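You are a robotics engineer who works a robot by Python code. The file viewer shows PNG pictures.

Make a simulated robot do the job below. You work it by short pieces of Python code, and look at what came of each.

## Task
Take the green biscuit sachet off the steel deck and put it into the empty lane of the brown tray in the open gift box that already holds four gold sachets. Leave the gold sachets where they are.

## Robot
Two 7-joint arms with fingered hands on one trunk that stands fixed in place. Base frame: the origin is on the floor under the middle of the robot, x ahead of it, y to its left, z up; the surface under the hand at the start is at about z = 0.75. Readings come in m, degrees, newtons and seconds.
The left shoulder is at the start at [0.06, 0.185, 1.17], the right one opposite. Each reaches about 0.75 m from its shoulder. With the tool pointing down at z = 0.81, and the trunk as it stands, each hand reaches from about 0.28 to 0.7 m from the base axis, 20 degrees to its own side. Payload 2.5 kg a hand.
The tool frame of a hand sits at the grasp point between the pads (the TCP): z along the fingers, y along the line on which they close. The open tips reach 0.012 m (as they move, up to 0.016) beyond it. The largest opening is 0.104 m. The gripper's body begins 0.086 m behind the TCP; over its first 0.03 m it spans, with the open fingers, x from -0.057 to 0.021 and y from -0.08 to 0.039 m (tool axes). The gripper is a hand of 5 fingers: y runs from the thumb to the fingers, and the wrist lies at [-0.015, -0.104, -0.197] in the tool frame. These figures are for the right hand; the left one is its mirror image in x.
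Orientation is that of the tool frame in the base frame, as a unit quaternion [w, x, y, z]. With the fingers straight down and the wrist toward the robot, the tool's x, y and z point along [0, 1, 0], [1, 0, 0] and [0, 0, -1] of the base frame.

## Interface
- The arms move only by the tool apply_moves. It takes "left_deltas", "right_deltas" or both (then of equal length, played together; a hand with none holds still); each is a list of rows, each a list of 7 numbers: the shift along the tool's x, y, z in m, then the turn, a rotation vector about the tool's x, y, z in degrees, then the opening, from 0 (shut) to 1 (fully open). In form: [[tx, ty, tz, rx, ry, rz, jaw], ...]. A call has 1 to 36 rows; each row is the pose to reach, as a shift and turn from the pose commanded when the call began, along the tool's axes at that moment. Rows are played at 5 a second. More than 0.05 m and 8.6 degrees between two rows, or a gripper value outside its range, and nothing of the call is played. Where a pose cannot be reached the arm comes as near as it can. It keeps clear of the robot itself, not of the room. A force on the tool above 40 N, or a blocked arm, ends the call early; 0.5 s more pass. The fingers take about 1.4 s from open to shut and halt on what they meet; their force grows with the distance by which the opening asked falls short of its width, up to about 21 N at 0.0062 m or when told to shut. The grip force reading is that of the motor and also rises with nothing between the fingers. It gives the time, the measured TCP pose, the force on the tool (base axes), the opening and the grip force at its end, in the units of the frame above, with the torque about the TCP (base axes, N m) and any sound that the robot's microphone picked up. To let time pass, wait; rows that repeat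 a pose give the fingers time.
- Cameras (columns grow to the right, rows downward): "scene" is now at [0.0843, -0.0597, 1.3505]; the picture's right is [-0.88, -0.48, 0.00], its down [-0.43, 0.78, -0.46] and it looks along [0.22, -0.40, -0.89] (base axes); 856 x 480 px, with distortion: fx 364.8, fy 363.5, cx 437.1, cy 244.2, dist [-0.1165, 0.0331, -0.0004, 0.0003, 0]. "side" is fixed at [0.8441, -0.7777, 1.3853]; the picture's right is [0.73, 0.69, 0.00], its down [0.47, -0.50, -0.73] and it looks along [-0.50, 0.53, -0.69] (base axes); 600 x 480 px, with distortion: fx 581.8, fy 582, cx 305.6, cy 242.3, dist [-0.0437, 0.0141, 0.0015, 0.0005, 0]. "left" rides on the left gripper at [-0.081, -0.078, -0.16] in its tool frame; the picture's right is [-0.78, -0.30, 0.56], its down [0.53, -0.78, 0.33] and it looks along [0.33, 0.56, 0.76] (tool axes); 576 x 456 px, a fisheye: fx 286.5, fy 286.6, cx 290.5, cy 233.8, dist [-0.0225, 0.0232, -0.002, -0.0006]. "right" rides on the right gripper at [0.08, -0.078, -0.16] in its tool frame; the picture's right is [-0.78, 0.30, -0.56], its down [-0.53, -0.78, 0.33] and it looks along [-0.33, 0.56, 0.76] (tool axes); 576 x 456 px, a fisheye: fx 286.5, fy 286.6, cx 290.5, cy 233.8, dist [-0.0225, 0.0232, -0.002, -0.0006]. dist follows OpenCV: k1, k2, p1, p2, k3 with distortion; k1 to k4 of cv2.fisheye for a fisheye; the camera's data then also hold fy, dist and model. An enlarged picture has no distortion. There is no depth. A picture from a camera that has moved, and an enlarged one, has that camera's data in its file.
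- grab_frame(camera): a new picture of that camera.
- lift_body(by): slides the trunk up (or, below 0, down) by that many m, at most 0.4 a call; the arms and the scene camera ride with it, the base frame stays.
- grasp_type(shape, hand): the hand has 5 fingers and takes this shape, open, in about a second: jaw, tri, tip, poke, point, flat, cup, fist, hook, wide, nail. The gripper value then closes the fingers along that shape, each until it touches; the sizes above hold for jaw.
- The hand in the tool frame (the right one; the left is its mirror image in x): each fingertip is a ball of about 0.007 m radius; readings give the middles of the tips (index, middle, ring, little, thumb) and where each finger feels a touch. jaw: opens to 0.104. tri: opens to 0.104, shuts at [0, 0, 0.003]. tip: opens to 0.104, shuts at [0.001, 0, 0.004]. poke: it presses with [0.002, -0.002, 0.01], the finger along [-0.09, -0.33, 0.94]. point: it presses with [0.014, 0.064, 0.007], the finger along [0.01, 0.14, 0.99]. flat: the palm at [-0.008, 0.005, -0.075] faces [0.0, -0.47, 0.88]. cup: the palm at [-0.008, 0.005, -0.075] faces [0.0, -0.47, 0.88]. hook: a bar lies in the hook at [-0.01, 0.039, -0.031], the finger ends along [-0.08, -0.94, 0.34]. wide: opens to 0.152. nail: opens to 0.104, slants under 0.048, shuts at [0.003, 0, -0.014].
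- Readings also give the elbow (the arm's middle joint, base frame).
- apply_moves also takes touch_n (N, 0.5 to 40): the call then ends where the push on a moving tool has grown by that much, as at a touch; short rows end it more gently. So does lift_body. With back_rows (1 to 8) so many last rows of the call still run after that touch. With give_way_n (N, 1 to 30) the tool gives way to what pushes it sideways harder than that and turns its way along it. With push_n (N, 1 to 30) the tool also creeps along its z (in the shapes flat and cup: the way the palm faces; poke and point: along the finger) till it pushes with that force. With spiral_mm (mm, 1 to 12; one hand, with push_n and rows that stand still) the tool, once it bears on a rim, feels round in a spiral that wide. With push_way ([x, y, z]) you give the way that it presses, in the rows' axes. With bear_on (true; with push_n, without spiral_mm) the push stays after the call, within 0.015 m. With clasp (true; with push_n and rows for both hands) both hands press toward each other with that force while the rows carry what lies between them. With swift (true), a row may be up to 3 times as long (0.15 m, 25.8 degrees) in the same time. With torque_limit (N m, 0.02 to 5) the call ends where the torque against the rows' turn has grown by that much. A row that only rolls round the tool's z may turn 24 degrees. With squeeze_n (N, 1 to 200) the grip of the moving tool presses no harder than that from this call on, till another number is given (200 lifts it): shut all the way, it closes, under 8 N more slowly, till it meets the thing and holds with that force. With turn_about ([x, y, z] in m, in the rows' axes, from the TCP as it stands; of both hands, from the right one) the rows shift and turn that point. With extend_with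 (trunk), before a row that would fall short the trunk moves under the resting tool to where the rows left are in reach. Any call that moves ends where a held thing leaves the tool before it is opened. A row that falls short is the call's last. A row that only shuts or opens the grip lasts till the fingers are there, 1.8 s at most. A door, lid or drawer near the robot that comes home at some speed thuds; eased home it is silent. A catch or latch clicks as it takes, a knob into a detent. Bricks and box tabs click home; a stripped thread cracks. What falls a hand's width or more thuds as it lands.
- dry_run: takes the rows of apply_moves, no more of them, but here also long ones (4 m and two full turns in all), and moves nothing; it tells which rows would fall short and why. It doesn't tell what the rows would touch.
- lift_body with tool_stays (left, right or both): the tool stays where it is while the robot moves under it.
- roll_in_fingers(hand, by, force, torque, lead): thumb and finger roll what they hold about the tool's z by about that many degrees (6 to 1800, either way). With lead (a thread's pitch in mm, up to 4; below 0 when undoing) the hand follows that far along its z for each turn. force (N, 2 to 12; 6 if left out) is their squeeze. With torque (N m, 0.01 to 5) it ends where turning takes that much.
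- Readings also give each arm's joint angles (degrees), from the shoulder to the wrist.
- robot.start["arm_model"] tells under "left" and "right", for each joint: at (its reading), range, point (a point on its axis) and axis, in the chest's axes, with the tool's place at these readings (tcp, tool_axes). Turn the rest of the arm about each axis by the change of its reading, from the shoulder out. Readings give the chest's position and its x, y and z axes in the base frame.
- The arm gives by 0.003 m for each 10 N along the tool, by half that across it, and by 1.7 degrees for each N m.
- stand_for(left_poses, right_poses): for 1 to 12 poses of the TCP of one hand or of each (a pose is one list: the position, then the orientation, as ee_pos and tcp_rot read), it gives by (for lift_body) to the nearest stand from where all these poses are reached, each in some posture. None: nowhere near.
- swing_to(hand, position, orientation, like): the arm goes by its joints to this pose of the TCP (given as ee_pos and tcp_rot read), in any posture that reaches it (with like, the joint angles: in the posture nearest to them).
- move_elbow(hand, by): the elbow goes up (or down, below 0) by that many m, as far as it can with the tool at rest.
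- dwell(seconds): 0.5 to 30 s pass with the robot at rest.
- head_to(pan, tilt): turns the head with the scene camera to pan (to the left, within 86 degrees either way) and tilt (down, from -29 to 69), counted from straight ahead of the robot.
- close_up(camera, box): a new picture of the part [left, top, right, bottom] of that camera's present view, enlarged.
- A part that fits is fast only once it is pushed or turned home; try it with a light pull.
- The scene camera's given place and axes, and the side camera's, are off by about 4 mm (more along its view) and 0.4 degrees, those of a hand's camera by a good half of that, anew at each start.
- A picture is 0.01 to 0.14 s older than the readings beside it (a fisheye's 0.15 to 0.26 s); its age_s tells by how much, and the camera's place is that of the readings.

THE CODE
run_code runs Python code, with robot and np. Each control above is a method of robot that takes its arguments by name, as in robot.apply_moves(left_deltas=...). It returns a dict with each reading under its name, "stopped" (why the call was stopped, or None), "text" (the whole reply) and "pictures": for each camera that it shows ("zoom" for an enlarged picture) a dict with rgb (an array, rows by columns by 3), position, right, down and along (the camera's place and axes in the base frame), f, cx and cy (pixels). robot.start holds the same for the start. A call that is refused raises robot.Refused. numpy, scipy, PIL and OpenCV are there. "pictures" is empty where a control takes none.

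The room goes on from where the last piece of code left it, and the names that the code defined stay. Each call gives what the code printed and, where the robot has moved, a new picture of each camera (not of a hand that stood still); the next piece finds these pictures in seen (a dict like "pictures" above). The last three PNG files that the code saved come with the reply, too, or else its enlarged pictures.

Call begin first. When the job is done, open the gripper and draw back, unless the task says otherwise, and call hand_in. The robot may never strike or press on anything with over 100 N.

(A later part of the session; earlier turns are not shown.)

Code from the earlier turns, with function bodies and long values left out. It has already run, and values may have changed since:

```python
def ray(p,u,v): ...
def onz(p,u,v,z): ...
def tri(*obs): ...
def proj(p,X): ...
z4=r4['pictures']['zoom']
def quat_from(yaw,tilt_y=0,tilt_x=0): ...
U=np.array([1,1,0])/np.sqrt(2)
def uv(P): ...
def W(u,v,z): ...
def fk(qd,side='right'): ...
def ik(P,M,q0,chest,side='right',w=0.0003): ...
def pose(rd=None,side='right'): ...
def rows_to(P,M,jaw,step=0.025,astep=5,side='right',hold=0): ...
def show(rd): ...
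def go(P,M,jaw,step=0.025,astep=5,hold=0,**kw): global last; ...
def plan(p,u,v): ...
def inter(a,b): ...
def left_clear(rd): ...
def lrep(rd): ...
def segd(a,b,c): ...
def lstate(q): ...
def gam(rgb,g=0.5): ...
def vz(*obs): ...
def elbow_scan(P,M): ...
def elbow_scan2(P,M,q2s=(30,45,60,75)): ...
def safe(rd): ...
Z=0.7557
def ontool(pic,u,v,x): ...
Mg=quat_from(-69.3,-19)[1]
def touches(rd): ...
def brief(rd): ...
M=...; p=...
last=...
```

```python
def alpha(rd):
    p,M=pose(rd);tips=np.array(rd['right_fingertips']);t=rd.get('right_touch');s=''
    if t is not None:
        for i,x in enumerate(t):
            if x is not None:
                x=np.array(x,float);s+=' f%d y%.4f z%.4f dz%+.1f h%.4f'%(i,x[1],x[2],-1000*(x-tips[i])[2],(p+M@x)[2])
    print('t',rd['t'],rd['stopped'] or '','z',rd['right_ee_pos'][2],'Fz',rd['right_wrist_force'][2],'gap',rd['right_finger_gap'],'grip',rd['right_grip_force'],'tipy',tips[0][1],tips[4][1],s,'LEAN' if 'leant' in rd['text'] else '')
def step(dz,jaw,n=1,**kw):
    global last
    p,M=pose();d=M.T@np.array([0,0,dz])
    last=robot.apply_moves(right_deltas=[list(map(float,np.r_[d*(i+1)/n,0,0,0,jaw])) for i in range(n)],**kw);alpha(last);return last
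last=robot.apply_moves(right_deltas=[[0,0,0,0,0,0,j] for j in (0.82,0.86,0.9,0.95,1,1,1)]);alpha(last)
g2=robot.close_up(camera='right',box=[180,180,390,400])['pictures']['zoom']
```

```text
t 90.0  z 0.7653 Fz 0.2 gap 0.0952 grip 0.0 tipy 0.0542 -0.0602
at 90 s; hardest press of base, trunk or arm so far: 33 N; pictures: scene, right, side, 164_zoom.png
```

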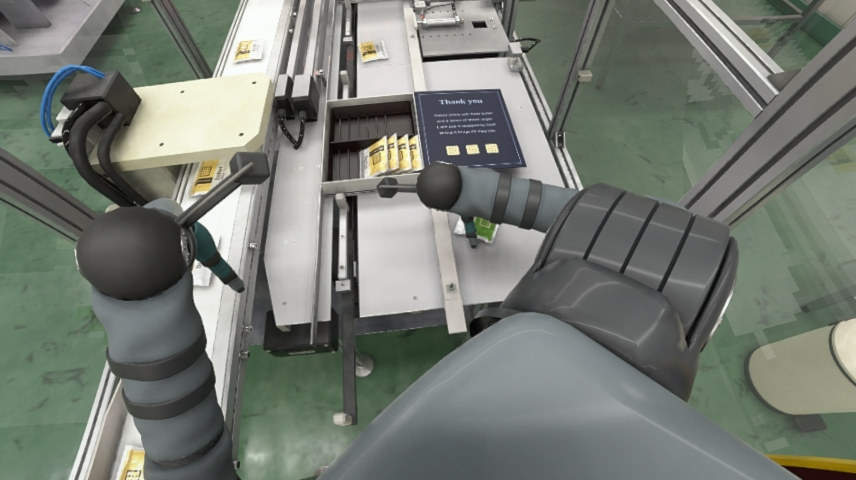

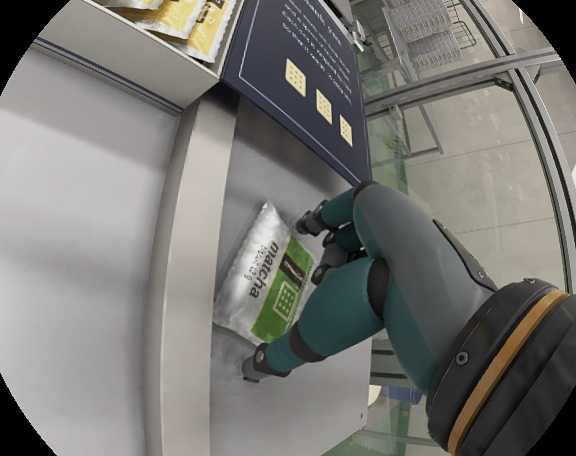

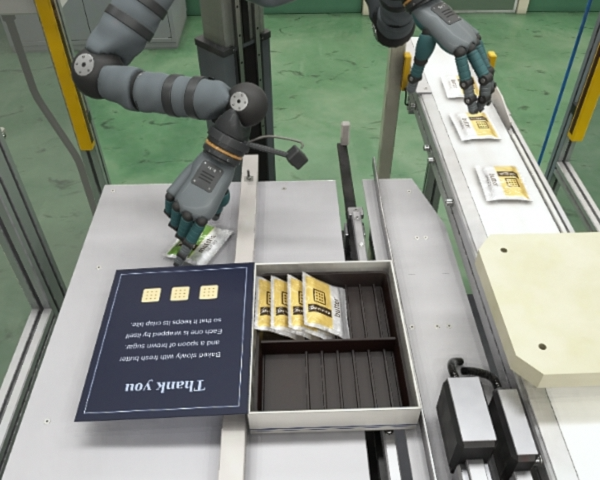

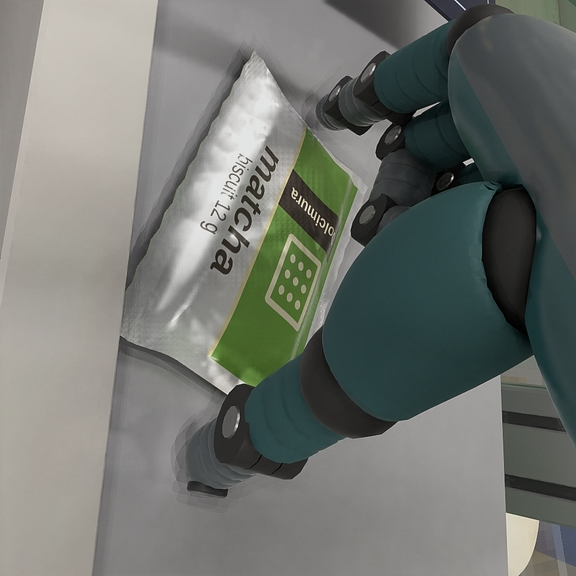

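```python
c=np.array([onz(g2,*q,Z) for q in [(120,334),(360,187),(254,50)]]);cen=(c[0]+c[1])/2;print(c.round(4),cen.round(4),np.degrees(np.arctan2(*((c[2]-c[0])[[1,0]]))))
Mg=quat_from(-69.5,-19,1.0)[1];print(Mg[:,1])
G=np.r_[cen[:2],0]+Mg[:,1]*0.002;G[2]=0
last=robot.apply_moves(right_deltas=rows_to(G+[0,0,0.765],Mg,1.0,0.002,hold=1));alpha(last)
last=robot.apply_moves(right_deltas=rows_to(G+[0,0,0.7585],Mg,1.0,0.0015,hold=1));alpha(last)
last=robot.apply_moves(right_deltas=[[0,0,0,0,0,0,j] for j in (0.95,0.9,0.85,0.8,0.7,0.7,0.7)],squeeze_n=5);alpha(last)
for i in range(4):
    step(0.001,0.7)
    if last['right_wrist_force'][2]<1.0: break
step(0.0,0.7,squeeze_n=1.5)
step(0.006,0.7,3)
for i in range(5):
    last=robot.dwell(seconds=1.5);alpha(last)
g4=robot.close_up(camera='right',box=[200,190,340,370])['pictures']['zoom']
```

```text
[[ 0.2802 -0.3527  0.7557]
 [ 0.2469 -0.4605  0.7557]
 [ 0.3141 -0.441   0.7557]] [ 0.2635 -0.4066  0.7557] -68.95911513898434
[ 0.34483192 -0.93851939 -0.01650157]
t 92.6  z 0.7633 Fz 0.8 gap 0.0952 grip 0.0 tipy 0.0542 -0.0602  
t 94.0  z 0.7595 Fz 0.2 gap 0.0991 grip 0.0 tipy 0.0584 -0.0602  f0 y0.0582 z0.0081 dz-6.2 h0.7503 
t 95.9  z 0.7593 Fz 4.4 gap 0.0951 grip 4.6 tipy 0.0504 -0.0528  f0 y0.0496 z0.0080 dz-2.9 h0.7508 f4 y-0.0463 z0.0059 dz-2.3 h0.7545 
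t 96.3  z 0.7604 Fz 3.6 gap 0.0951 grip 4.9 tipy 0.0495 -0.0512  f0 y0.0491 z0.0082 dz-3.7 h0.7516 f4 y-0.0455 z0.0059 dz-2.1 h0.7554 
t 97.0  z 0.7612 Fz 0.7 gap 0.0964 grip 5.3 tipy 0.0491 -0.0516  f0 y0.0461 z0.0062 dz-1.6 h0.7543 f4 y-0.0443 z0.0061 dz-1.9 h0.7561 
t 97.7  z 0.7614 Fz 2.2 gap 0.0945 grip 1.9 tipy 0.0477 -0.0533  f0 y0.0451 z0.0081 dz-3.4 h0.7526 f4 y-0.0466 z0.0034 dz-0.1 h0.7588 
t 99.1 stopped in row 3 (right hand): the held thing left the tool; the commanded pose is now the measured one z 0.7687 Fz -0.7 gap 0.0935 grip 1.6 tipy 0.0488 -0.0523  
t 100.6  z 0.7688 Fz 0.6 gap 0.0733 grip 0.0 tipy 0.0449 -0.0449  f4 y-0.0408 z0.0095 dz-6.5 h0.7598 
t 102.1  z 0.7688 Fz 0.8 gap 0.0725 grip 0.1 tipy 0.0449 -0.0444  f4 y-0.0406 z0.0085 dz-5.9 h0.7608 
t 103.6  z 0.7688 Fz 0.6 gap 0.0729 grip 0.1 tipy 0.0449 -0.0437  
t 105.1  z 0.7688 Fz -0.5 gap 0.0724 grip 0.0 tipy 0.0449 -0.0454  f4 y-0.0412 z0.0091 dz-5.7 h0.7599 
t 106.6  z 0.7688 Fz 1.5 gap 0.0729 grip 0.2 tipy 0.0449 -0.0435  f0 y0.0405 z0.0093 dz-5.1 h0.7588 f4 y-0.0409 z0.0091 dz-5.7 h0.7599
at 107 s; hardest press of base, trunk or arm so far: 33 N; pictures: scene, right, side, 178_zoom.png
```

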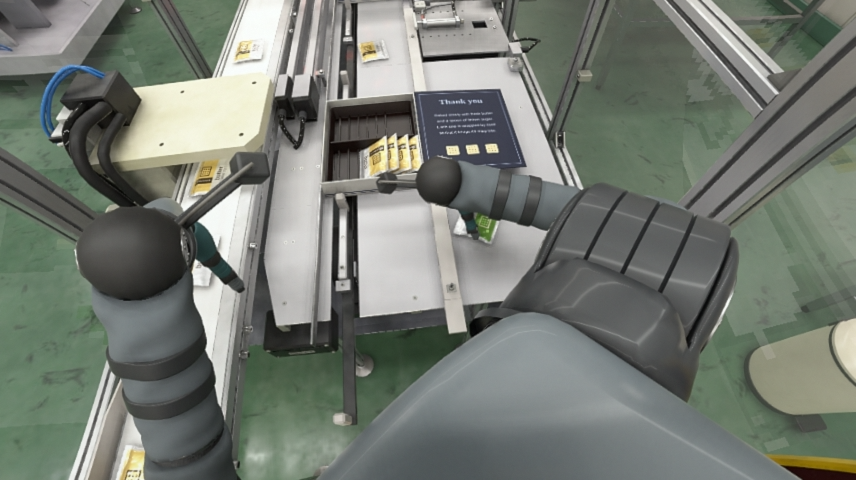

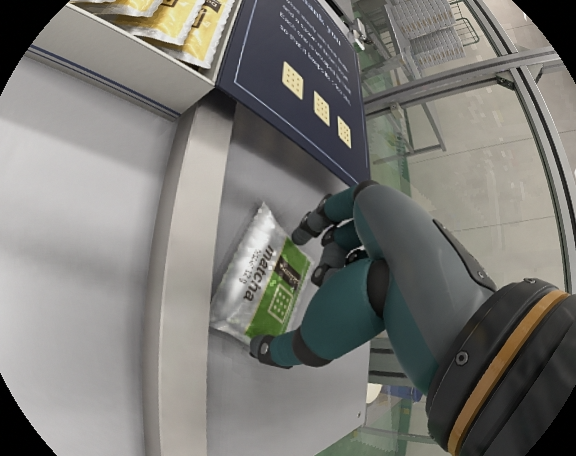

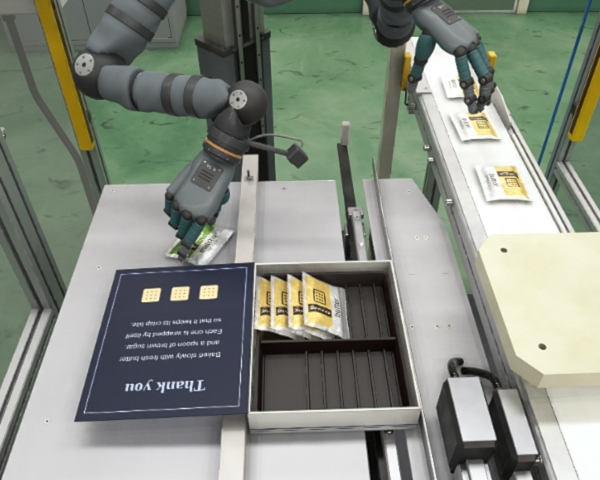

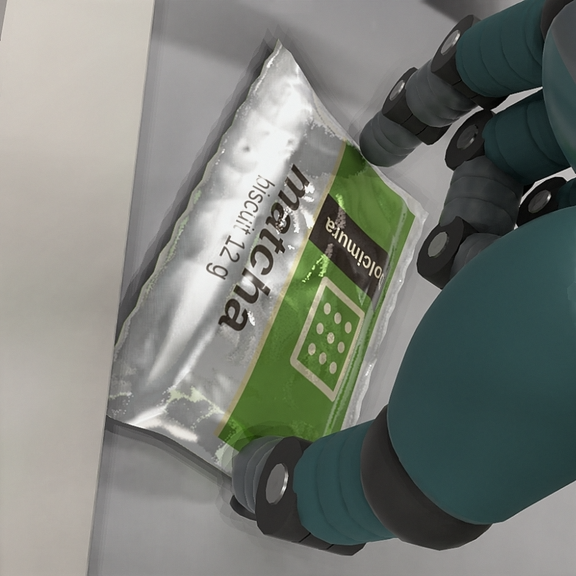

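```python
last=robot.apply_moves(right_deltas=[[0,0,-0.003,0,0,0,1.0]]*3);alpha(last)
safe(go([0.263,-0.408,0.80],quat_from(-70,-10)[1],1.0,0.008,2,hold=1))
k1=robot.close_up(camera='right',box=[110,180,330,440])['pictures']['zoom']
k2=robot.close_up(camera='side',box=[190,145,300,270])['pictures']['zoom']
k3=robot.close_up(camera='scene',box=[410,240,500,340])['pictures']['zoom']
```

```text
t 107.3  z 0.7699 Fz -0.5 gap 0.099 grip 0.1 tipy 0.0585 -0.0592  
t 108.9 stopped None pos [ 0.264  -0.4093  0.8016] uv [-0.0951 -0.0876  0.8016] z-axis [-0.159 -0.06  -0.985] y-axis [ 0.342 -0.94   0.002]
 F [0.4, -0.2, 0.6] gap 0.0989 grip 0.0 q [-24.7, 49.2, 9.4, 130.0, 10.6, -107.2, 82.0] elbow [0.0059, -0.3915, 0.9726] chest [0.0029, -0.0025, 1.1406]
  | right_moment: [0.01, -0.01, -0.03]
  | right_fingertips: [[0.0002, 0.0585, 0.002], [-0.0094, -0.0045, -0.0471], [-0.025, -0.0072, -0.0558], [-0.037, -0.0083, -0.0626], [-0.0001, -0.0592, 0.0015]]
  | right joints allow a turn about the tool's z of: [10.0, -190.0]
  | hardest press of base, trunk or arm so far: 33 N
  | stops so far: 5
  left q [35.1, -9.4, -40.6, 111.0, -11.1, -108.7, 36.0] clear 0.074 right elbow x+y -0.386
at 109 s; hardest press of base, trunk or arm so far: 33 N; pictures: scene, right, side, 182_zoom.png, 183_zoom.png, 184_zoom.png
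```

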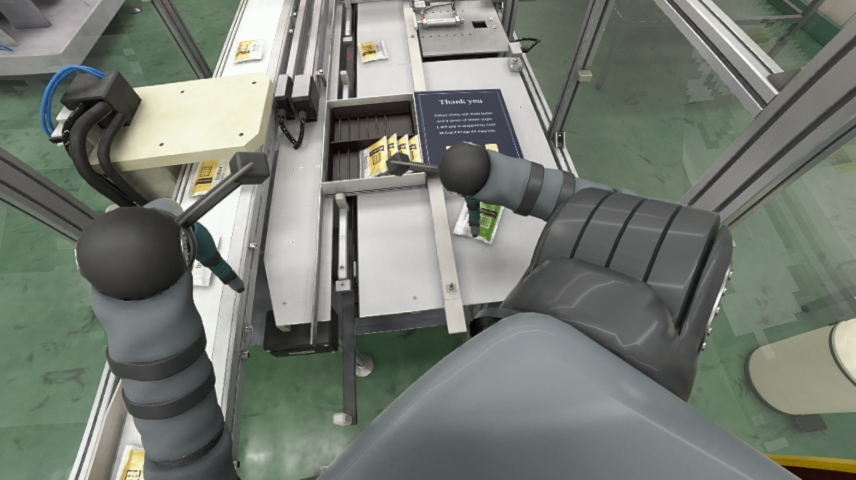

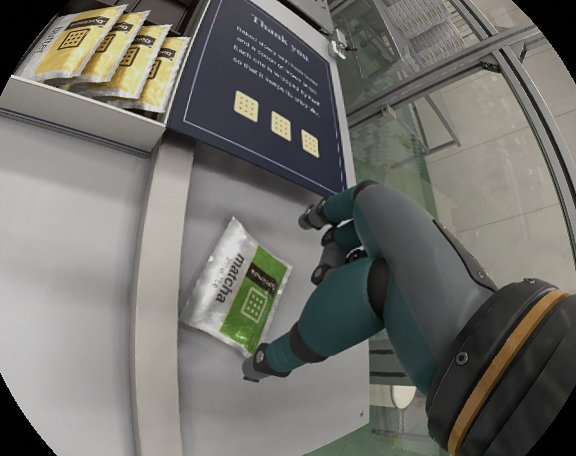

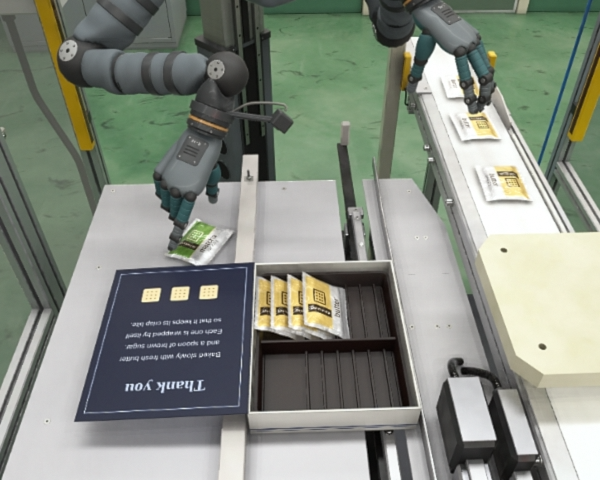

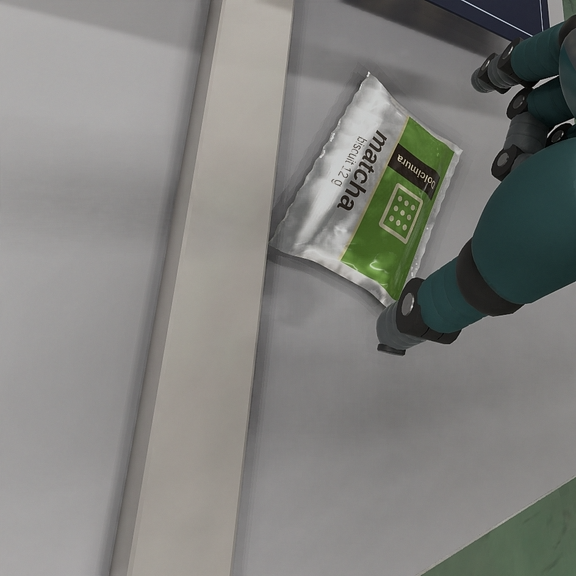

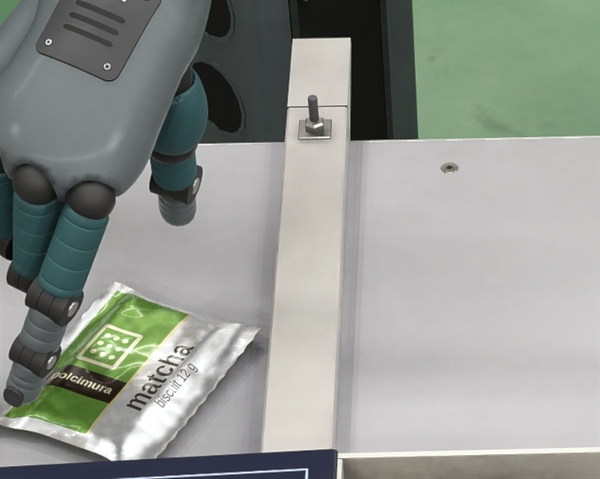

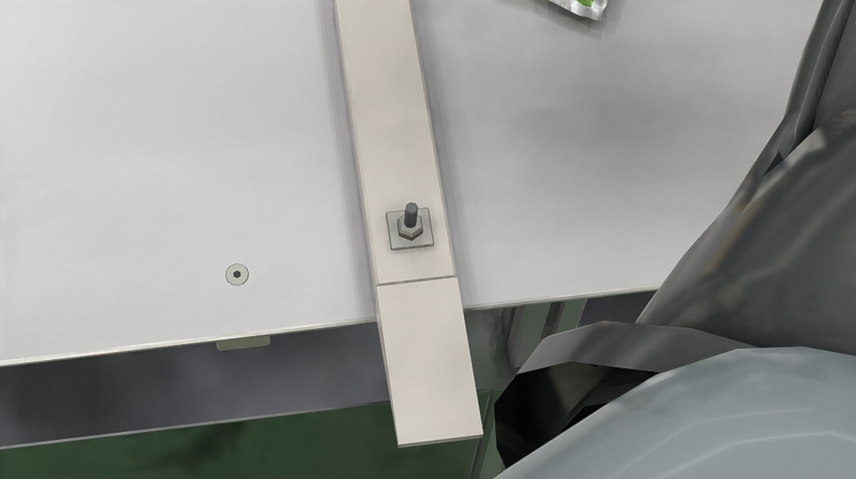

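```python
for nm,a,b in [('joint -u',(287,107),(456,277)),('joint +u',(350,106),(378,285)),('end -u',(292,39),(482,436)),('end +u',(351,38),(398,445)),('screw',(449,167),(237,274))]:
    x,e=tri((k2,*a),(k3,*b));print(nm,uv(x),e)
def uz(*obs):
    A=[];b=[]
    for p,u,v in obs:
        o,d=ray(p,u,v);o=uv(o);du=d@U;dz=d[2];n=np.array([dz,-du]);n/=np.linalg.norm(n);A.append(n);b.append(n@o[[0,2]])
    A=np.array(A);b=np.array(b);x=np.linalg.lstsq(A,b,rcond=None)[0];return x.round(4),(A@x-b).round(4)
print('bar top -u edge',uz((k1,266,260),(k2,272,300),(z4,100,175),(g2,128,280)))
print('bar top +u edge',uz((k1,172,300),(k2,340,300),(z4,100,89)))
print('bar foot +u',uv(onz(k1,157,300,0.7504)))
print('deck edge',uv(onz(k3,560,298,0.7504)),uv(onz(k2,230,141,0.7504)))
c=np.array([onz(k1,*q,Z) for q in [(268,246),(462,150),(369,72)]]);cen=(c[0]+c[1])/2;print(c.round(4),cen.round(4),uv(cen),[uv(x) for x in c])
```

```text
joint -u [-0.0315 -0.2488  0.7718] [0.0014, 0.0014]
joint +u [-0.0036 -0.2485  0.772 ] [0.0002, 0.0002]
end -u [-0.0317 -0.3038  0.7713] [0.0016, 0.0016]
end +u [-0.0038 -0.3035  0.7716] [0.0012, 0.0012]
screw [ 0.0426 -0.23    0.7499] [0.0014, 0.0014]
bar top -u edge (array([-0.0336,  0.769 ]), array([ 0.0009,  0.0007, -0.0009, -0.0008]))
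bar top +u edge (array([-0.0044,  0.7684]), array([ 0.0001, -0.0001,  0.    ]))
bar foot +u [-0.0036 -0.1326  0.7504]
deck edge [-0.0676 -0.253   0.7504] [-0.0613 -0.2522  0.7504]
[[ 0.285  -0.3492  0.7557]
 [ 0.2456 -0.4633  0.7557]
 [ 0.3157 -0.4399  0.7557]] [ 0.2653 -0.4062  0.7557] [-0.092  -0.0889  0.7557] [array([-0.0378, -0.1153,  0.7557]), array([-0.1463, -0.0624,  0.7557]), array([-0.0801, -0.0294,  0.7557])]
at 109 s; hardest press of base, trunk or arm so far: 33 N; pictures: none, as the robot has not moved
```

```python
ch=np.array(last['chest position'])
for nm,P,yaw,tilt in [('turn0',W(-0.092,-0.089,0.762),-70,-3),('turn1',W(-0.108,-0.089,0.762),-100,0),('turn2',W(-0.108,-0.089,0.762),-135,5),('pick',W(-0.09,-0.089,0.76),-45,-25),('pick up',W(-0.09,-0.089,0.83),-45,-20)]:
    print(nm,P.round(3));elbow_scan2(P,quat_from(yaw,tilt)[1],(35,50,62))
```

```text
turn0 [ 0.265 -0.406  0.762]
   [-29.  35.  14. 126.   1. -93.  76.] 0.0 elbow [-0.028 -0.344  0.94 ] x+y -0.371
   [-32.  50.   7. 126.   9. -92.  92.] 0.0 elbow [-0.015 -0.393  0.986] x+y -0.409
   [-34.  62.   2. 126.  14. -89. 104.] 0.0 elbow [ 0.006 -0.424  1.026] x+y -0.418
turn1 [ 0.254 -0.417  0.762]
   [ -20.   35.   10.  120.   -0. -110.   99.] 0.0 elbow [ 0.005 -0.343  0.928] x+y -0.338
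   [ -22.   50.    2.  120.   14. -108.  116.] 0.0 elbow [ 0.015 -0.392  0.973] x+y -0.377
   [ -21.   62.   -7.  120.   24. -104.  129.] 0.0 elbow [ 0.033 -0.422  1.014] x+y -0.389
turn2 [ 0.254 -0.417  0.762]
   [ -16.   39.    7.  112.   11. -115.  136.] 0.04675 elbow [ 0.022 -0.357  0.936] x+y -0.335
   [ -10.   55.   -8.  110.   31. -115.  154.] 0.01334 elbow [ 0.053 -0.405  0.984] x+y -0.352
   [  -2.   62.  -20.  110.   40. -115.  161.] 0.0 elbow [ 0.075 -0.42   1.008] x+y -0.345
pick [ 0.267 -0.405  0.76 ]
   [-23.  35.   4. 123. -10. -95.  48.] 0.0 elbow [-0.006 -0.341  0.93 ] x+y -0.347
   [-22.  50.  -6. 123.  -1. -97.  63.] 0.0 elbow [ 0.012 -0.391  0.972] x+y -0.378
   [-18.  62. -17. 123.   7. -96.  76.] 0.0 elbow [ 0.038 -0.421  1.01 ] x+y -0.383
pick up [ 0.267 -0.405  0.83 ]
   [ -22.   35.   17.  136.   -0. -104.   39.] 0.0 elbow [-0.004 -0.345  0.932] x+y -0.349
   [ -28.   50.   13.  136.    9. -103.   56.] 0.0 elbow [-0.001 -0.395  0.982] x+y -0.396
   [ -32.   62.   11.  136.   16. -100.   69.] 0.0 elbow [ 0.011 -0.425  1.027] x+y -0.414
at 109 s; hardest press of base, trunk or arm so far: 33 N; pictures: none, as the robot has not moved
```

```python
G=np.r_[cen[:2],0]
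Mg=quat_from(-71,-10)[1]
ok=safe(go(G+[0,0,0.772],Mg,1.0,0.008,2,hold=1))
last=robot.apply_moves(right_deltas=rows_to(G+[0,0,0.7608],Mg,1.0,0.002,hold=1));alpha(last)
last=robot.apply_moves(right_deltas=[[0,0,0,0,0,0,j] for j in (0.95,0.9,0.86,0.86,0.86)],squeeze_n=2);alpha(last)
P=G-0.016*U+[0,0,0.7612]
last=robot.apply_moves(right_deltas=rows_to(P,quat_from(-73,-9)[1],0.86,0.004,3));alpha(last)
M2=quat_from(-101,-3)[1]
t=robot.dry_run(right_deltas=rows_to(P,M2,0.86,0.004,3))['text'].split('\n')[0];print(t)
if last['stopped'] is None and 'every' in t:
    safe(go(P,M2,0.86,0.004,3));alpha(last)
```

```text
t 110.0 stopped None pos [ 0.2643 -0.4058  0.7712] uv [-0.0924 -0.0899  0.7712] z-axis [-0.164 -0.056 -0.985] y-axis [ 0.325 -0.946 -0.001]
 F [-0.3, 0.0, -0.2] gap 0.0989 grip 0.1 q [-23.2, 46.7, 4.0, 125.0, 6.6, -103.6, 83.8] elbow [0.0081, -0.3837, 0.9652] chest [0.003, -0.0024, 1.1406]
  | right_moment: [0.01, 0.0, -0.01]
  | right_fingertips: [[0.0002, 0.0585, 0.002], [-0.0094, -0.0045, -0.0471], [-0.025, -0.0072, -0.0558], [-0.037, -0.0083, -0.0626], [-0.0001, -0.0592, 0.0015]]
  | right joints allow a turn about the tool's z of: [70.0, -160.0]
  | hardest press of base, trunk or arm so far: 33 N
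  | stops so far: 5
  left q [35.1, -9.4, -40.6, 111.0, -11.1, -108.7, 36.0] clear 0.0739 right elbow x+y -0.376 
t 111.5  z 0.7615 Fz 0.0 gap 0.0989 grip 0.2 tipy 0.0585 -0.0592  
t 112.9  z 0.7618 Fz 1.3 gap 0.095 grip 1.7 tipy 0.052 -0.0529  f0 y0.0473 z0.0059 dz-1.9 h0.7559 f4 y-0.0479 z0.0068 dz-3.1 h0.7550 
t 114.0  z 0.7618 Fz 1.2 gap 0.0948 grip 2.1 tipy 0.052 -0.0529  f0 y0.0477 z0.0074 dz-3.4 h0.7545 f4 y-0.0498 z0.0079 dz-4.2 h0.7537 
every row is in reach
t 116.3 stopped None pos [ 0.2544 -0.4174  0.7596] uv [-0.1076 -0.0887  0.7596] z-axis [-0.051  0.009 -0.999] y-axis [-0.185 -0.983  0.001]
 F [0.3, -0.3, 3.1] gap 0.0922 grip 2.2 q [-17.1, 37.4, 7.3, 118.5, 2.3, -113.5, 100.8] elbow [0.0131, -0.35, 0.9301] chest [0.0031, -0.0018, 1.1395]
  | right_moment: [0.0, -0.03, 0.02]
  | right_fingertips: [[0.0001, 0.052, 0.004], [-0.0089, -0.0043, -0.0515], [-0.0252, -0.0069, -0.0587], [-0.0362, -0.0077, -0.0654], [-0.0005, -0.0534, 0.0025]]
  | right_touch: [[0.0002, 0.0496, 0.008], -, -, -, [0.0005, -0.0498, 0.007]]
  | right joints allow a turn about the tool's z of: [0.0, -280.0]
  | hardest press of base, trunk or arm so far: 33 N
  | stops so far: 5
  left q [35.0, -9.4, -40.7, 110.9, -11.1, -108.6, 36.1] clear 0.0734 right elbow x+y -0.337 
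t 116.3  z 0.7596 Fz 3.1 gap 0.0922 grip 2.2 tipy 0.052 -0.0534  f0 y0.0496 z0.0080 dz-4.0 h0.7516 f4 y-0.0498 z0.0070 dz-4.5 h0.7525
at 116 s; hardest press of base, trunk or arm so far: 33 N; pictures: scene, right, side
```

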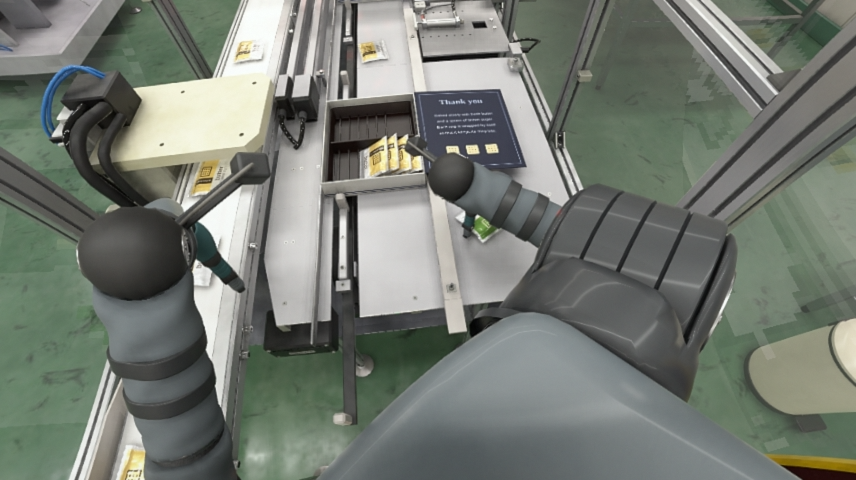

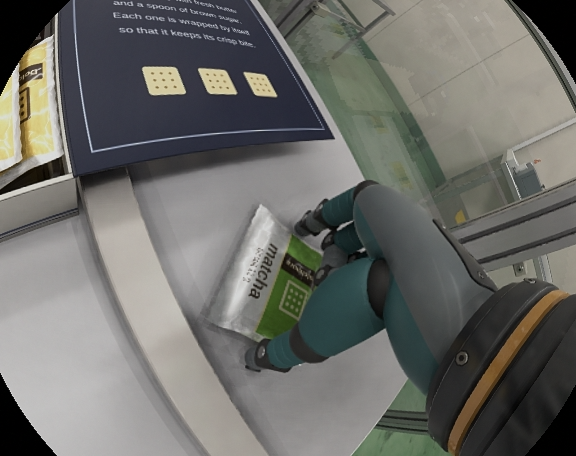

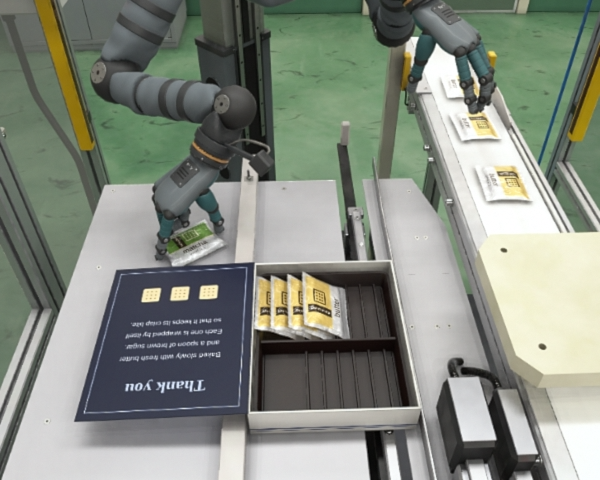

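```python
P=W(-0.108,-0.089,0.7615)
for yaw,tilt in [(-115,5),(-120,10),(-125,10),(-135,10),(-125,18),(-135,18)]:
    print(yaw,tilt,robot.dry_run(right_deltas=rows_to(P,quat_from(yaw,tilt)[1],0.86,0.004,3))['text'].split('\n')[0])
for tilt in (0,10,20):
    print(tilt);elbow_scan2(P,quat_from(-130,tilt)[1],(40,55,65))
```

```text
-115 5 every row is in reach
-120 10 every row is in reach
-125 10 every row is in reach
-135 10 every row is in reach
-125 18 every row is in reach
-135 18 every row is in reach
0
   [ -14.   46.    3.  110.   21. -115.  136.] 0.03823 elbow [ 0.035 -0.381  0.957] x+y -0.346
   [  -6.   58.  -13.  108.   36. -115.  149.] 0.00475 elbow [ 0.065 -0.413  0.995] x+y -0.348
   [   1.   65.  -25.  108.   44. -112.  156.] 0.0 elbow [ 0.082 -0.426  1.021] x+y -0.344
10
   [ -17.   42.    3.  116.    9. -115.  139.] 0.01062 elbow [ 0.019 -0.365  0.943] x+y -0.346
   [ -12.   56.  -10.  115.   26. -115.  155.] 0.00039 elbow [ 0.048 -0.406  0.986] x+y -0.358
   [  -5.   65.  -23.  115.   36. -111.  165.] 0.0 elbow [ 0.068 -0.426  1.019] x+y -0.359
20
   [ -19.   40.   -1.  120.    0. -115.  146.] 0.00013 elbow [ 0.012 -0.358  0.939] x+y -0.347
   [ -16.   55.  -13.  120.   16. -113.  163.] 0.0 elbow [ 0.036 -0.404  0.984] x+y -0.368
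   [ -11.   64.  -22.  120.   25. -110.  172.] 0.00064 elbow [ 0.054 -0.423  1.014] x+y -0.37
at 116 s; hardest press of base, trunk or arm so far: 33 N; pictures: scene, side
```

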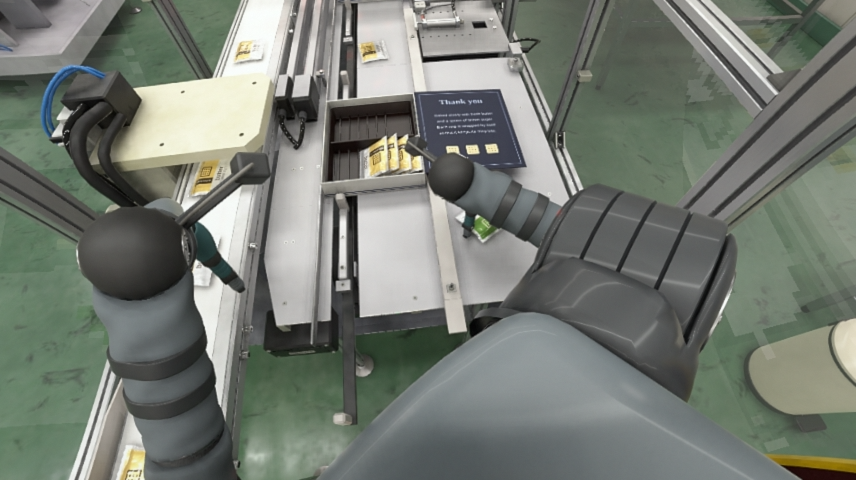

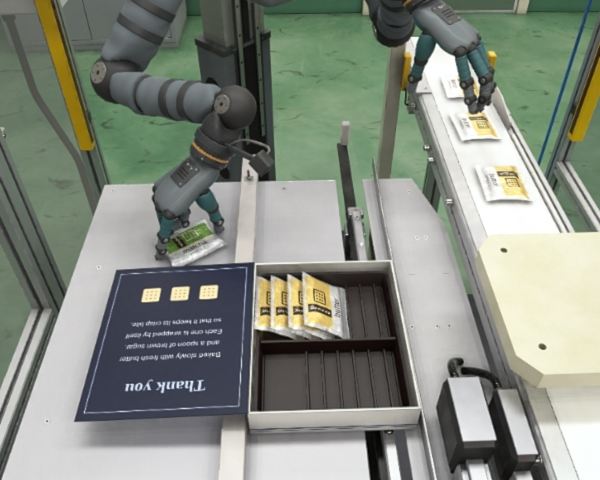

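```python
for yaw,tilt in [(-115,9),(-131,18)]:
    last=robot.apply_moves(right_deltas=rows_to(P,quat_from(yaw,tilt)[1],0.86,0.004,3));alpha(last);print(last['right_joint angles'],last['chest position'],uv(last['right_ee_pos']))
    if not safe(last): break
```

```text
t 118.1  z 0.764 Fz 3.3 gap 0.0927 grip 2.3 tipy 0.0468 -0.0516  f0 y0.0429 z0.0090 dz-3.6 h0.7551 f4 y-0.0487 z0.0084 dz-6.0 h0.7556 
[-18.8, 30.5, 10.6, 121.4, -5.6, -113.5, 113.4] [0.0028, -0.0018, 1.1395] [-0.1081 -0.0886  0.764 ]
  left q [35.0, -9.4, -40.6, 110.9, -11.1, -108.6, 36.0] clear 0.0735 right elbow x+y -0.325 
t 119.9  z 0.7611 Fz 4.4 gap 0.0908 grip 2.2 tipy 0.0458 -0.0531  f0 y0.0410 z0.0072 dz-1.3 h0.7539 f4 y-0.0500 z0.0089 dz-5.6 h0.7531 
[-16.2, 24.6, 9.2, 120.0, -14.3, -115.7, 126.9] [0.003, -0.0012, 1.1386] [-0.1061 -0.0888  0.7611]
  left q [35.3, -9.5, -40.6, 110.7, -11.1, -108.7, 36.0] clear 0.0729 right elbow x+y -0.289
at 120 s; hardest press of base, trunk or arm so far: 33 N; pictures: scene, right, side
```

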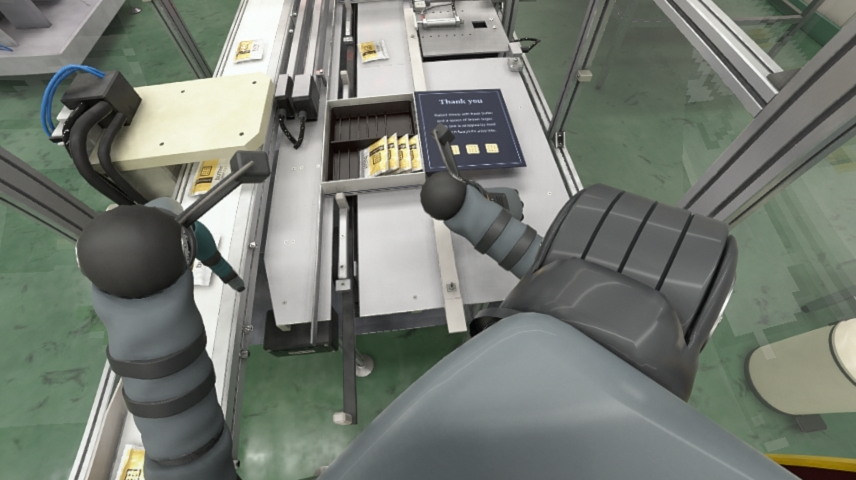

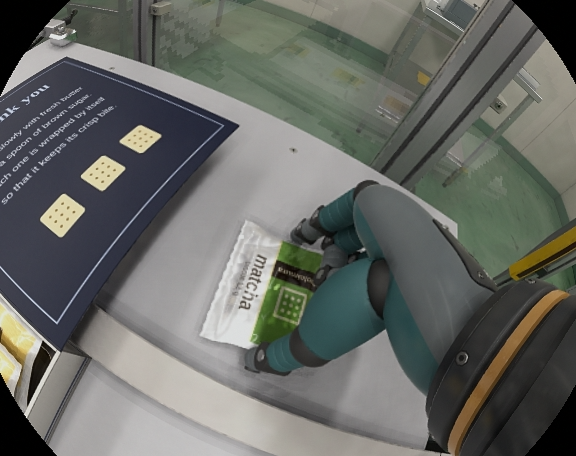

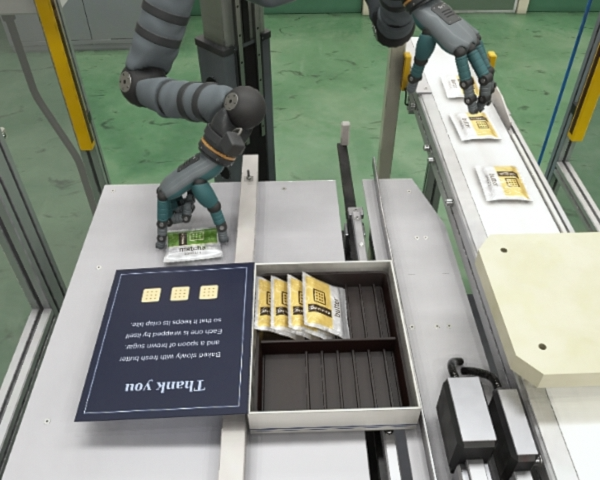

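```python
last=robot.apply_moves(right_deltas=[[0,0,0,0,0,0,1.0]]*3);alpha(last)
for Pn,yaw,tilt in [(W(-0.108,-0.089,0.775),-118,17),(W(-0.108,-0.089,0.795),-98,8),(W(-0.108,-0.089,0.797),-72,-8),(W(-0.108,-0.089,0.797),-52,-22)]:
    M=quat_from(yaw,tilt)[1]
    t=robot.dry_run(right_deltas=rows_to(Pn,M,1.0,0.004,3.5))['text'].split('\n')[0]
    if 'every row' not in t: print(Pn,t);break
    last=robot.apply_moves(right_deltas=rows_to(Pn,M,1.0,0.004,3.5));alpha(last);print(last['right_joint angles'],last['chest position'],uv(last['right_ee_pos']))
    if not safe(last): break
k1=robot.close_up(camera='right',box=[170,180,390,400])['pictures']['zoom']
k2=robot.close_up(camera='side',box=[140,195,250,280])['pictures']['zoom']
```

```text
t 126.2  z 0.7636 Fz -0.2 gap 0.0924 grip 0.1 tipy 0.0587 -0.0584  
t 127.5  z 0.77 Fz -0.2 gap 0.0924 grip 0.0 tipy 0.0587 -0.0584  
[-22.8, 28.2, 10.4, 125.4, -11.2, -110.0, 120.1] [0.0023, -0.0014, 1.14] [-0.1097 -0.0896  0.77  ]
  left q [35.2, -9.5, -40.6, 110.9, -11.1, -108.8, 36.0] clear 0.0734 right elbow x+y -0.328 
t 129.3  z 0.7963 Fz -0.1 gap 0.0924 grip 0.0 tipy 0.0587 -0.0584  
[-28.1, 37.2, 16.6, 131.9, 2.6, -108.1, 103.3] [0.0022, -0.0016, 1.1395] [-0.1073 -0.0901  0.7963]
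  left q [35.3, -9.5, -40.5, 110.9, -11.1, -108.9, 35.9] clear 0.0735 right elbow x+y -0.378 
t 131.6  z 0.796 Fz -0.4 gap 0.0924 grip 0.1 tipy 0.0587 -0.0584  
[-29.8, 49.3, 13.5, 129.7, 11.7, -103.7, 84.4] [0.0024, -0.0017, 1.1401] [-0.108  -0.0875  0.796 ]
  left q [35.2, -9.4, -40.5, 111.0, -11.1, -108.8, 36.0] clear 0.0734 right elbow x+y -0.403
at 132 s; hardest press of base, trunk or arm so far: 33 N; pictures: scene, right, side, 210_zoom.png, 211_zoom.png
```

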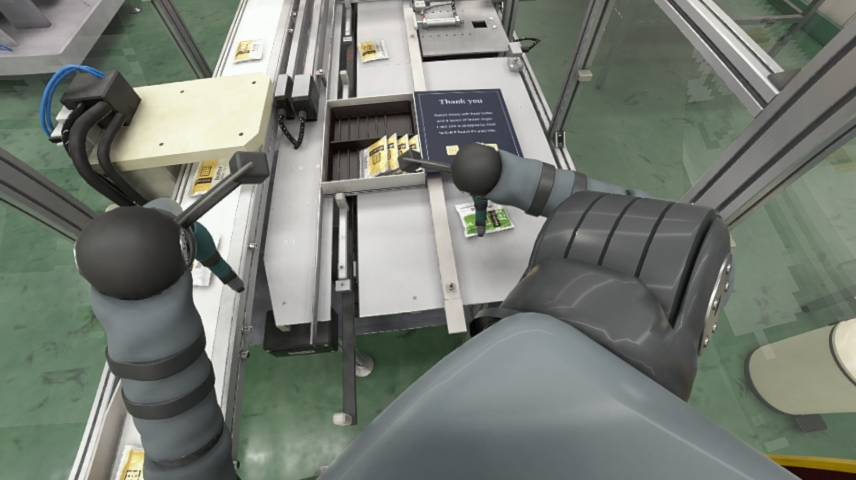

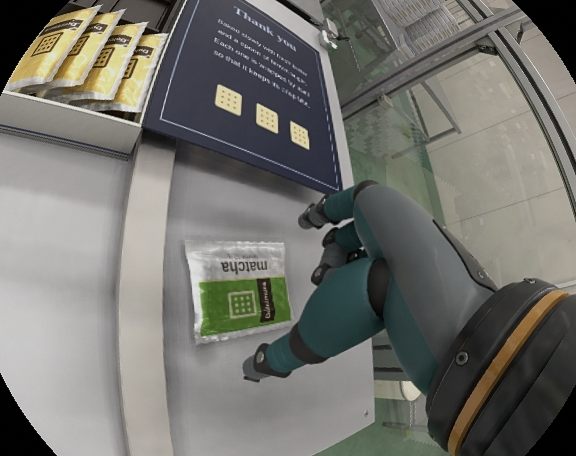

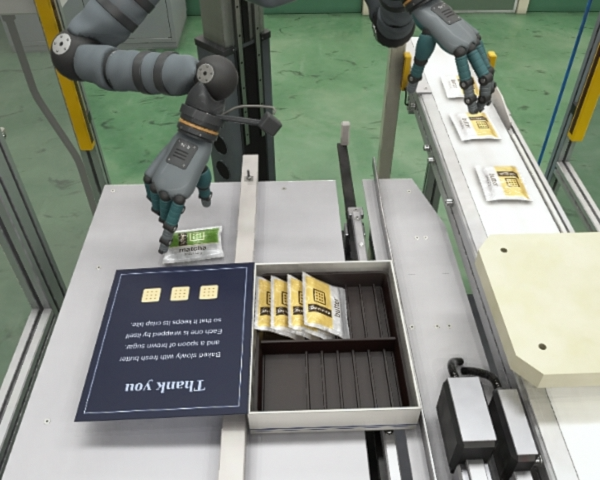

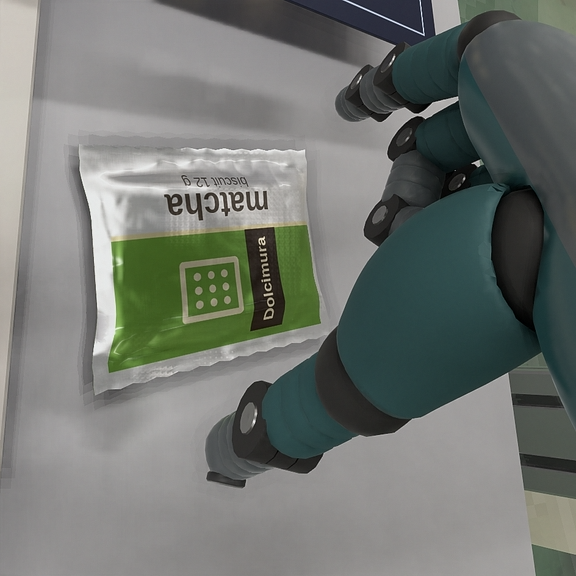

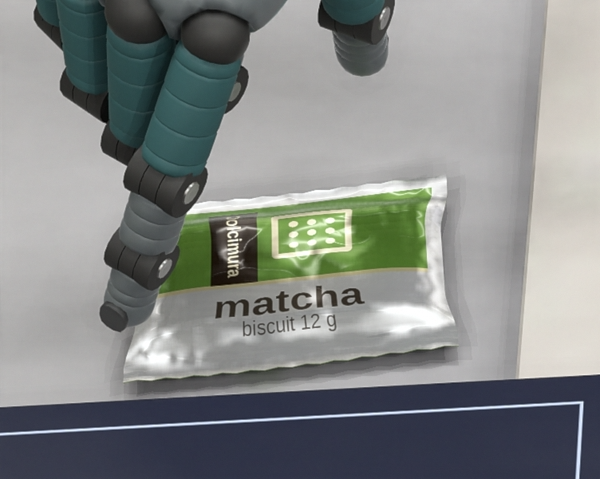

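```python
c=np.array([onz(k1,*q,Z) for q in [(79,145),(305,151),(331,329),(94,394)]]);cen=c.mean(0);print(c.round(4),cen.round(4),uv(cen))
ax=(c[0]+c[1]-c[2]-c[3]);yaw73=np.degrees(np.arctan2(ax[1],ax[0]));print(yaw73,np.linalg.norm(ax)/2,np.linalg.norm(c[0]+c[3]-c[1]-c[2])/2)
def safe(rd,lim=-0.41):
    e=rd['right_elbow'];lean='leant' in rd['text']
    print('  q',rd['right_joint angles'],'chest',rd['chest position'][2],'left clear',left_clear(rd),'right elbow x+y',round(e[0]+e[1],3),'LEAN' if lean else '')
    return rd['stopped'] is None and not lean and left_clear(rd)>0.069 and e[0]+e[1]>lim
def mv(P,M,jaw,step=0.004,astep=3.5,hold=0,**kw):
    global last
    rows=rows_to(P,M,jaw,step,astep,hold=hold)
    t=robot.dry_run(right_deltas=rows)['text'].split('\n')[0]
    if 'every row' not in t: print('NOT MOVED',t);return False
    last=robot.apply_moves(right_deltas=rows,**kw);alpha(last);print('  uv',uv(last['right_ee_pos']),end='');return safe(last)
G=np.r_[cen[:2],0]
ok=mv(G+[0,0,0.79],quat_from(-62,-20)[1],1.0) and mv(G+[0,0,0.78],quat_from(yaw73,-30)[1],1.0,hold=1)
```

```text
[[ 0.3185 -0.4021  0.7557]
 [ 0.2609 -0.4757  0.7557]
 [ 0.2046 -0.4323  0.7557]
 [ 0.2608 -0.357   0.7557]] [ 0.2612 -0.4168  0.7557] [-0.1024 -0.0843  0.7557]
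-37.821926978391424 0.07216995840317256 0.09374955421397162
t 135.1  z 0.7899 Fz 0.1 gap 0.0924 grip 0.0 tipy 0.0587 -0.0584  
  uv [-0.1028 -0.0841  0.7899]  q [-20.2, 55.9, -0.8, 125.8, 11.5, -107.5, 77.9] chest 1.1383 left clear 0.0753 right elbow x+y -0.384 
t 137.0  z 0.7795 Fz 0.8 gap 0.0924 grip 0.1 tipy 0.0587 -0.0584  
  uv [-0.1022 -0.0855  0.7795]  q [-25.7, 63.5, -8.5, 128.7, 5.0, -96.6, 67.2] chest 1.1384 left clear 0.0753 right elbow x+y -0.401
at 137 s; hardest press of base, trunk or arm so far: 33 N; pictures: scene, right, side
```

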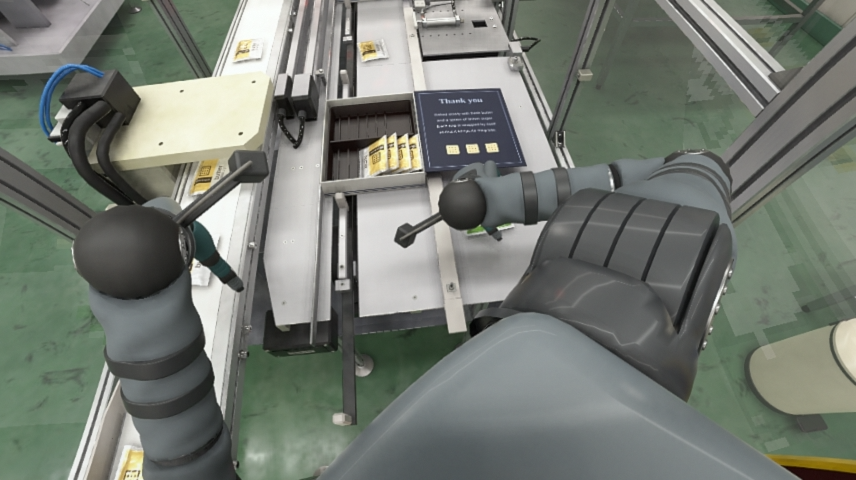

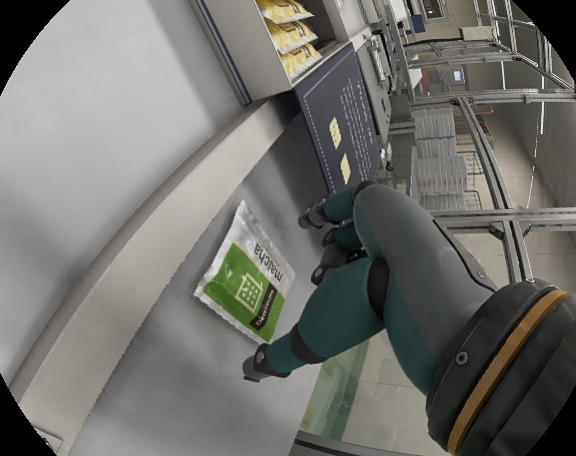

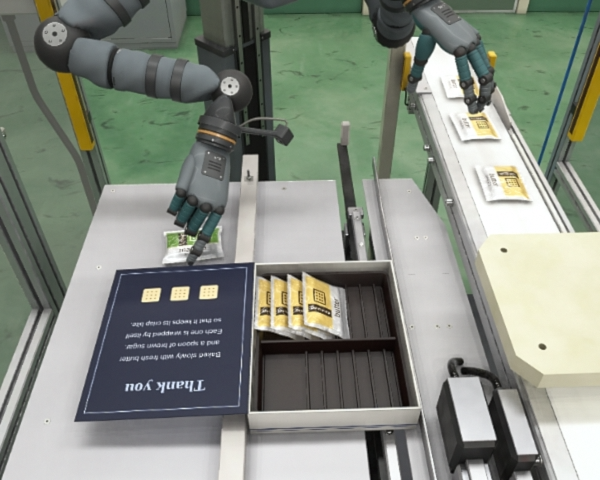

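```python
last=robot.move_elbow(hand='right',by=-0.05);safe(last)
Mg=quat_from(yaw73,-30)[1]
ok=mv(G+[0,0,0.772],Mg,0.84,hold=2)
last=robot.apply_moves(right_deltas=rows_to(G+[0,0,0.757],Mg,0.84,0.0015),touch_n=2);alpha(last);safe(last)
k1=robot.close_up(camera='right',box=[190,190,370,390])['pictures']['zoom']
```

```text
q [-27.4, 49.1, 0.6, 128.2, -3.2, -96.5, 52.2] chest 1.1405 left clear 0.0746 right elbow x+y -0.393 
t 141.1  z 0.7727 Fz 1.0 gap 0.0958 grip 2.5 tipy 0.0463 -0.0512  
  uv [-0.1032 -0.086   0.7727]  q [-27.3, 48.6, -0.6, 126.8, -4.8, -95.1, 53.0] chest 1.1404 left clear 0.0747 right elbow x+y -0.39 
t 143.9 stopped in row 11 (right hand): the force on the tool changed by as much as was asked; the commanded pose now lies on the row's line, as far along as the tool got z 0.7607 Fz 0.8 gap 0.0957 grip 2.2 tipy 0.0463 -0.0512  f0 y0.0459 z0.0113 dz-4.9 h0.7494 
  q [-26.2, 47.6, -2.3, 124.2, -6.1, -93.4, 53.3] chest 1.1404 left clear 0.0746 right elbow x+y -0.386
at 144 s; hardest press of base, trunk or arm so far: 33 N; pictures: scene, right, side, 222_zoom.png
```

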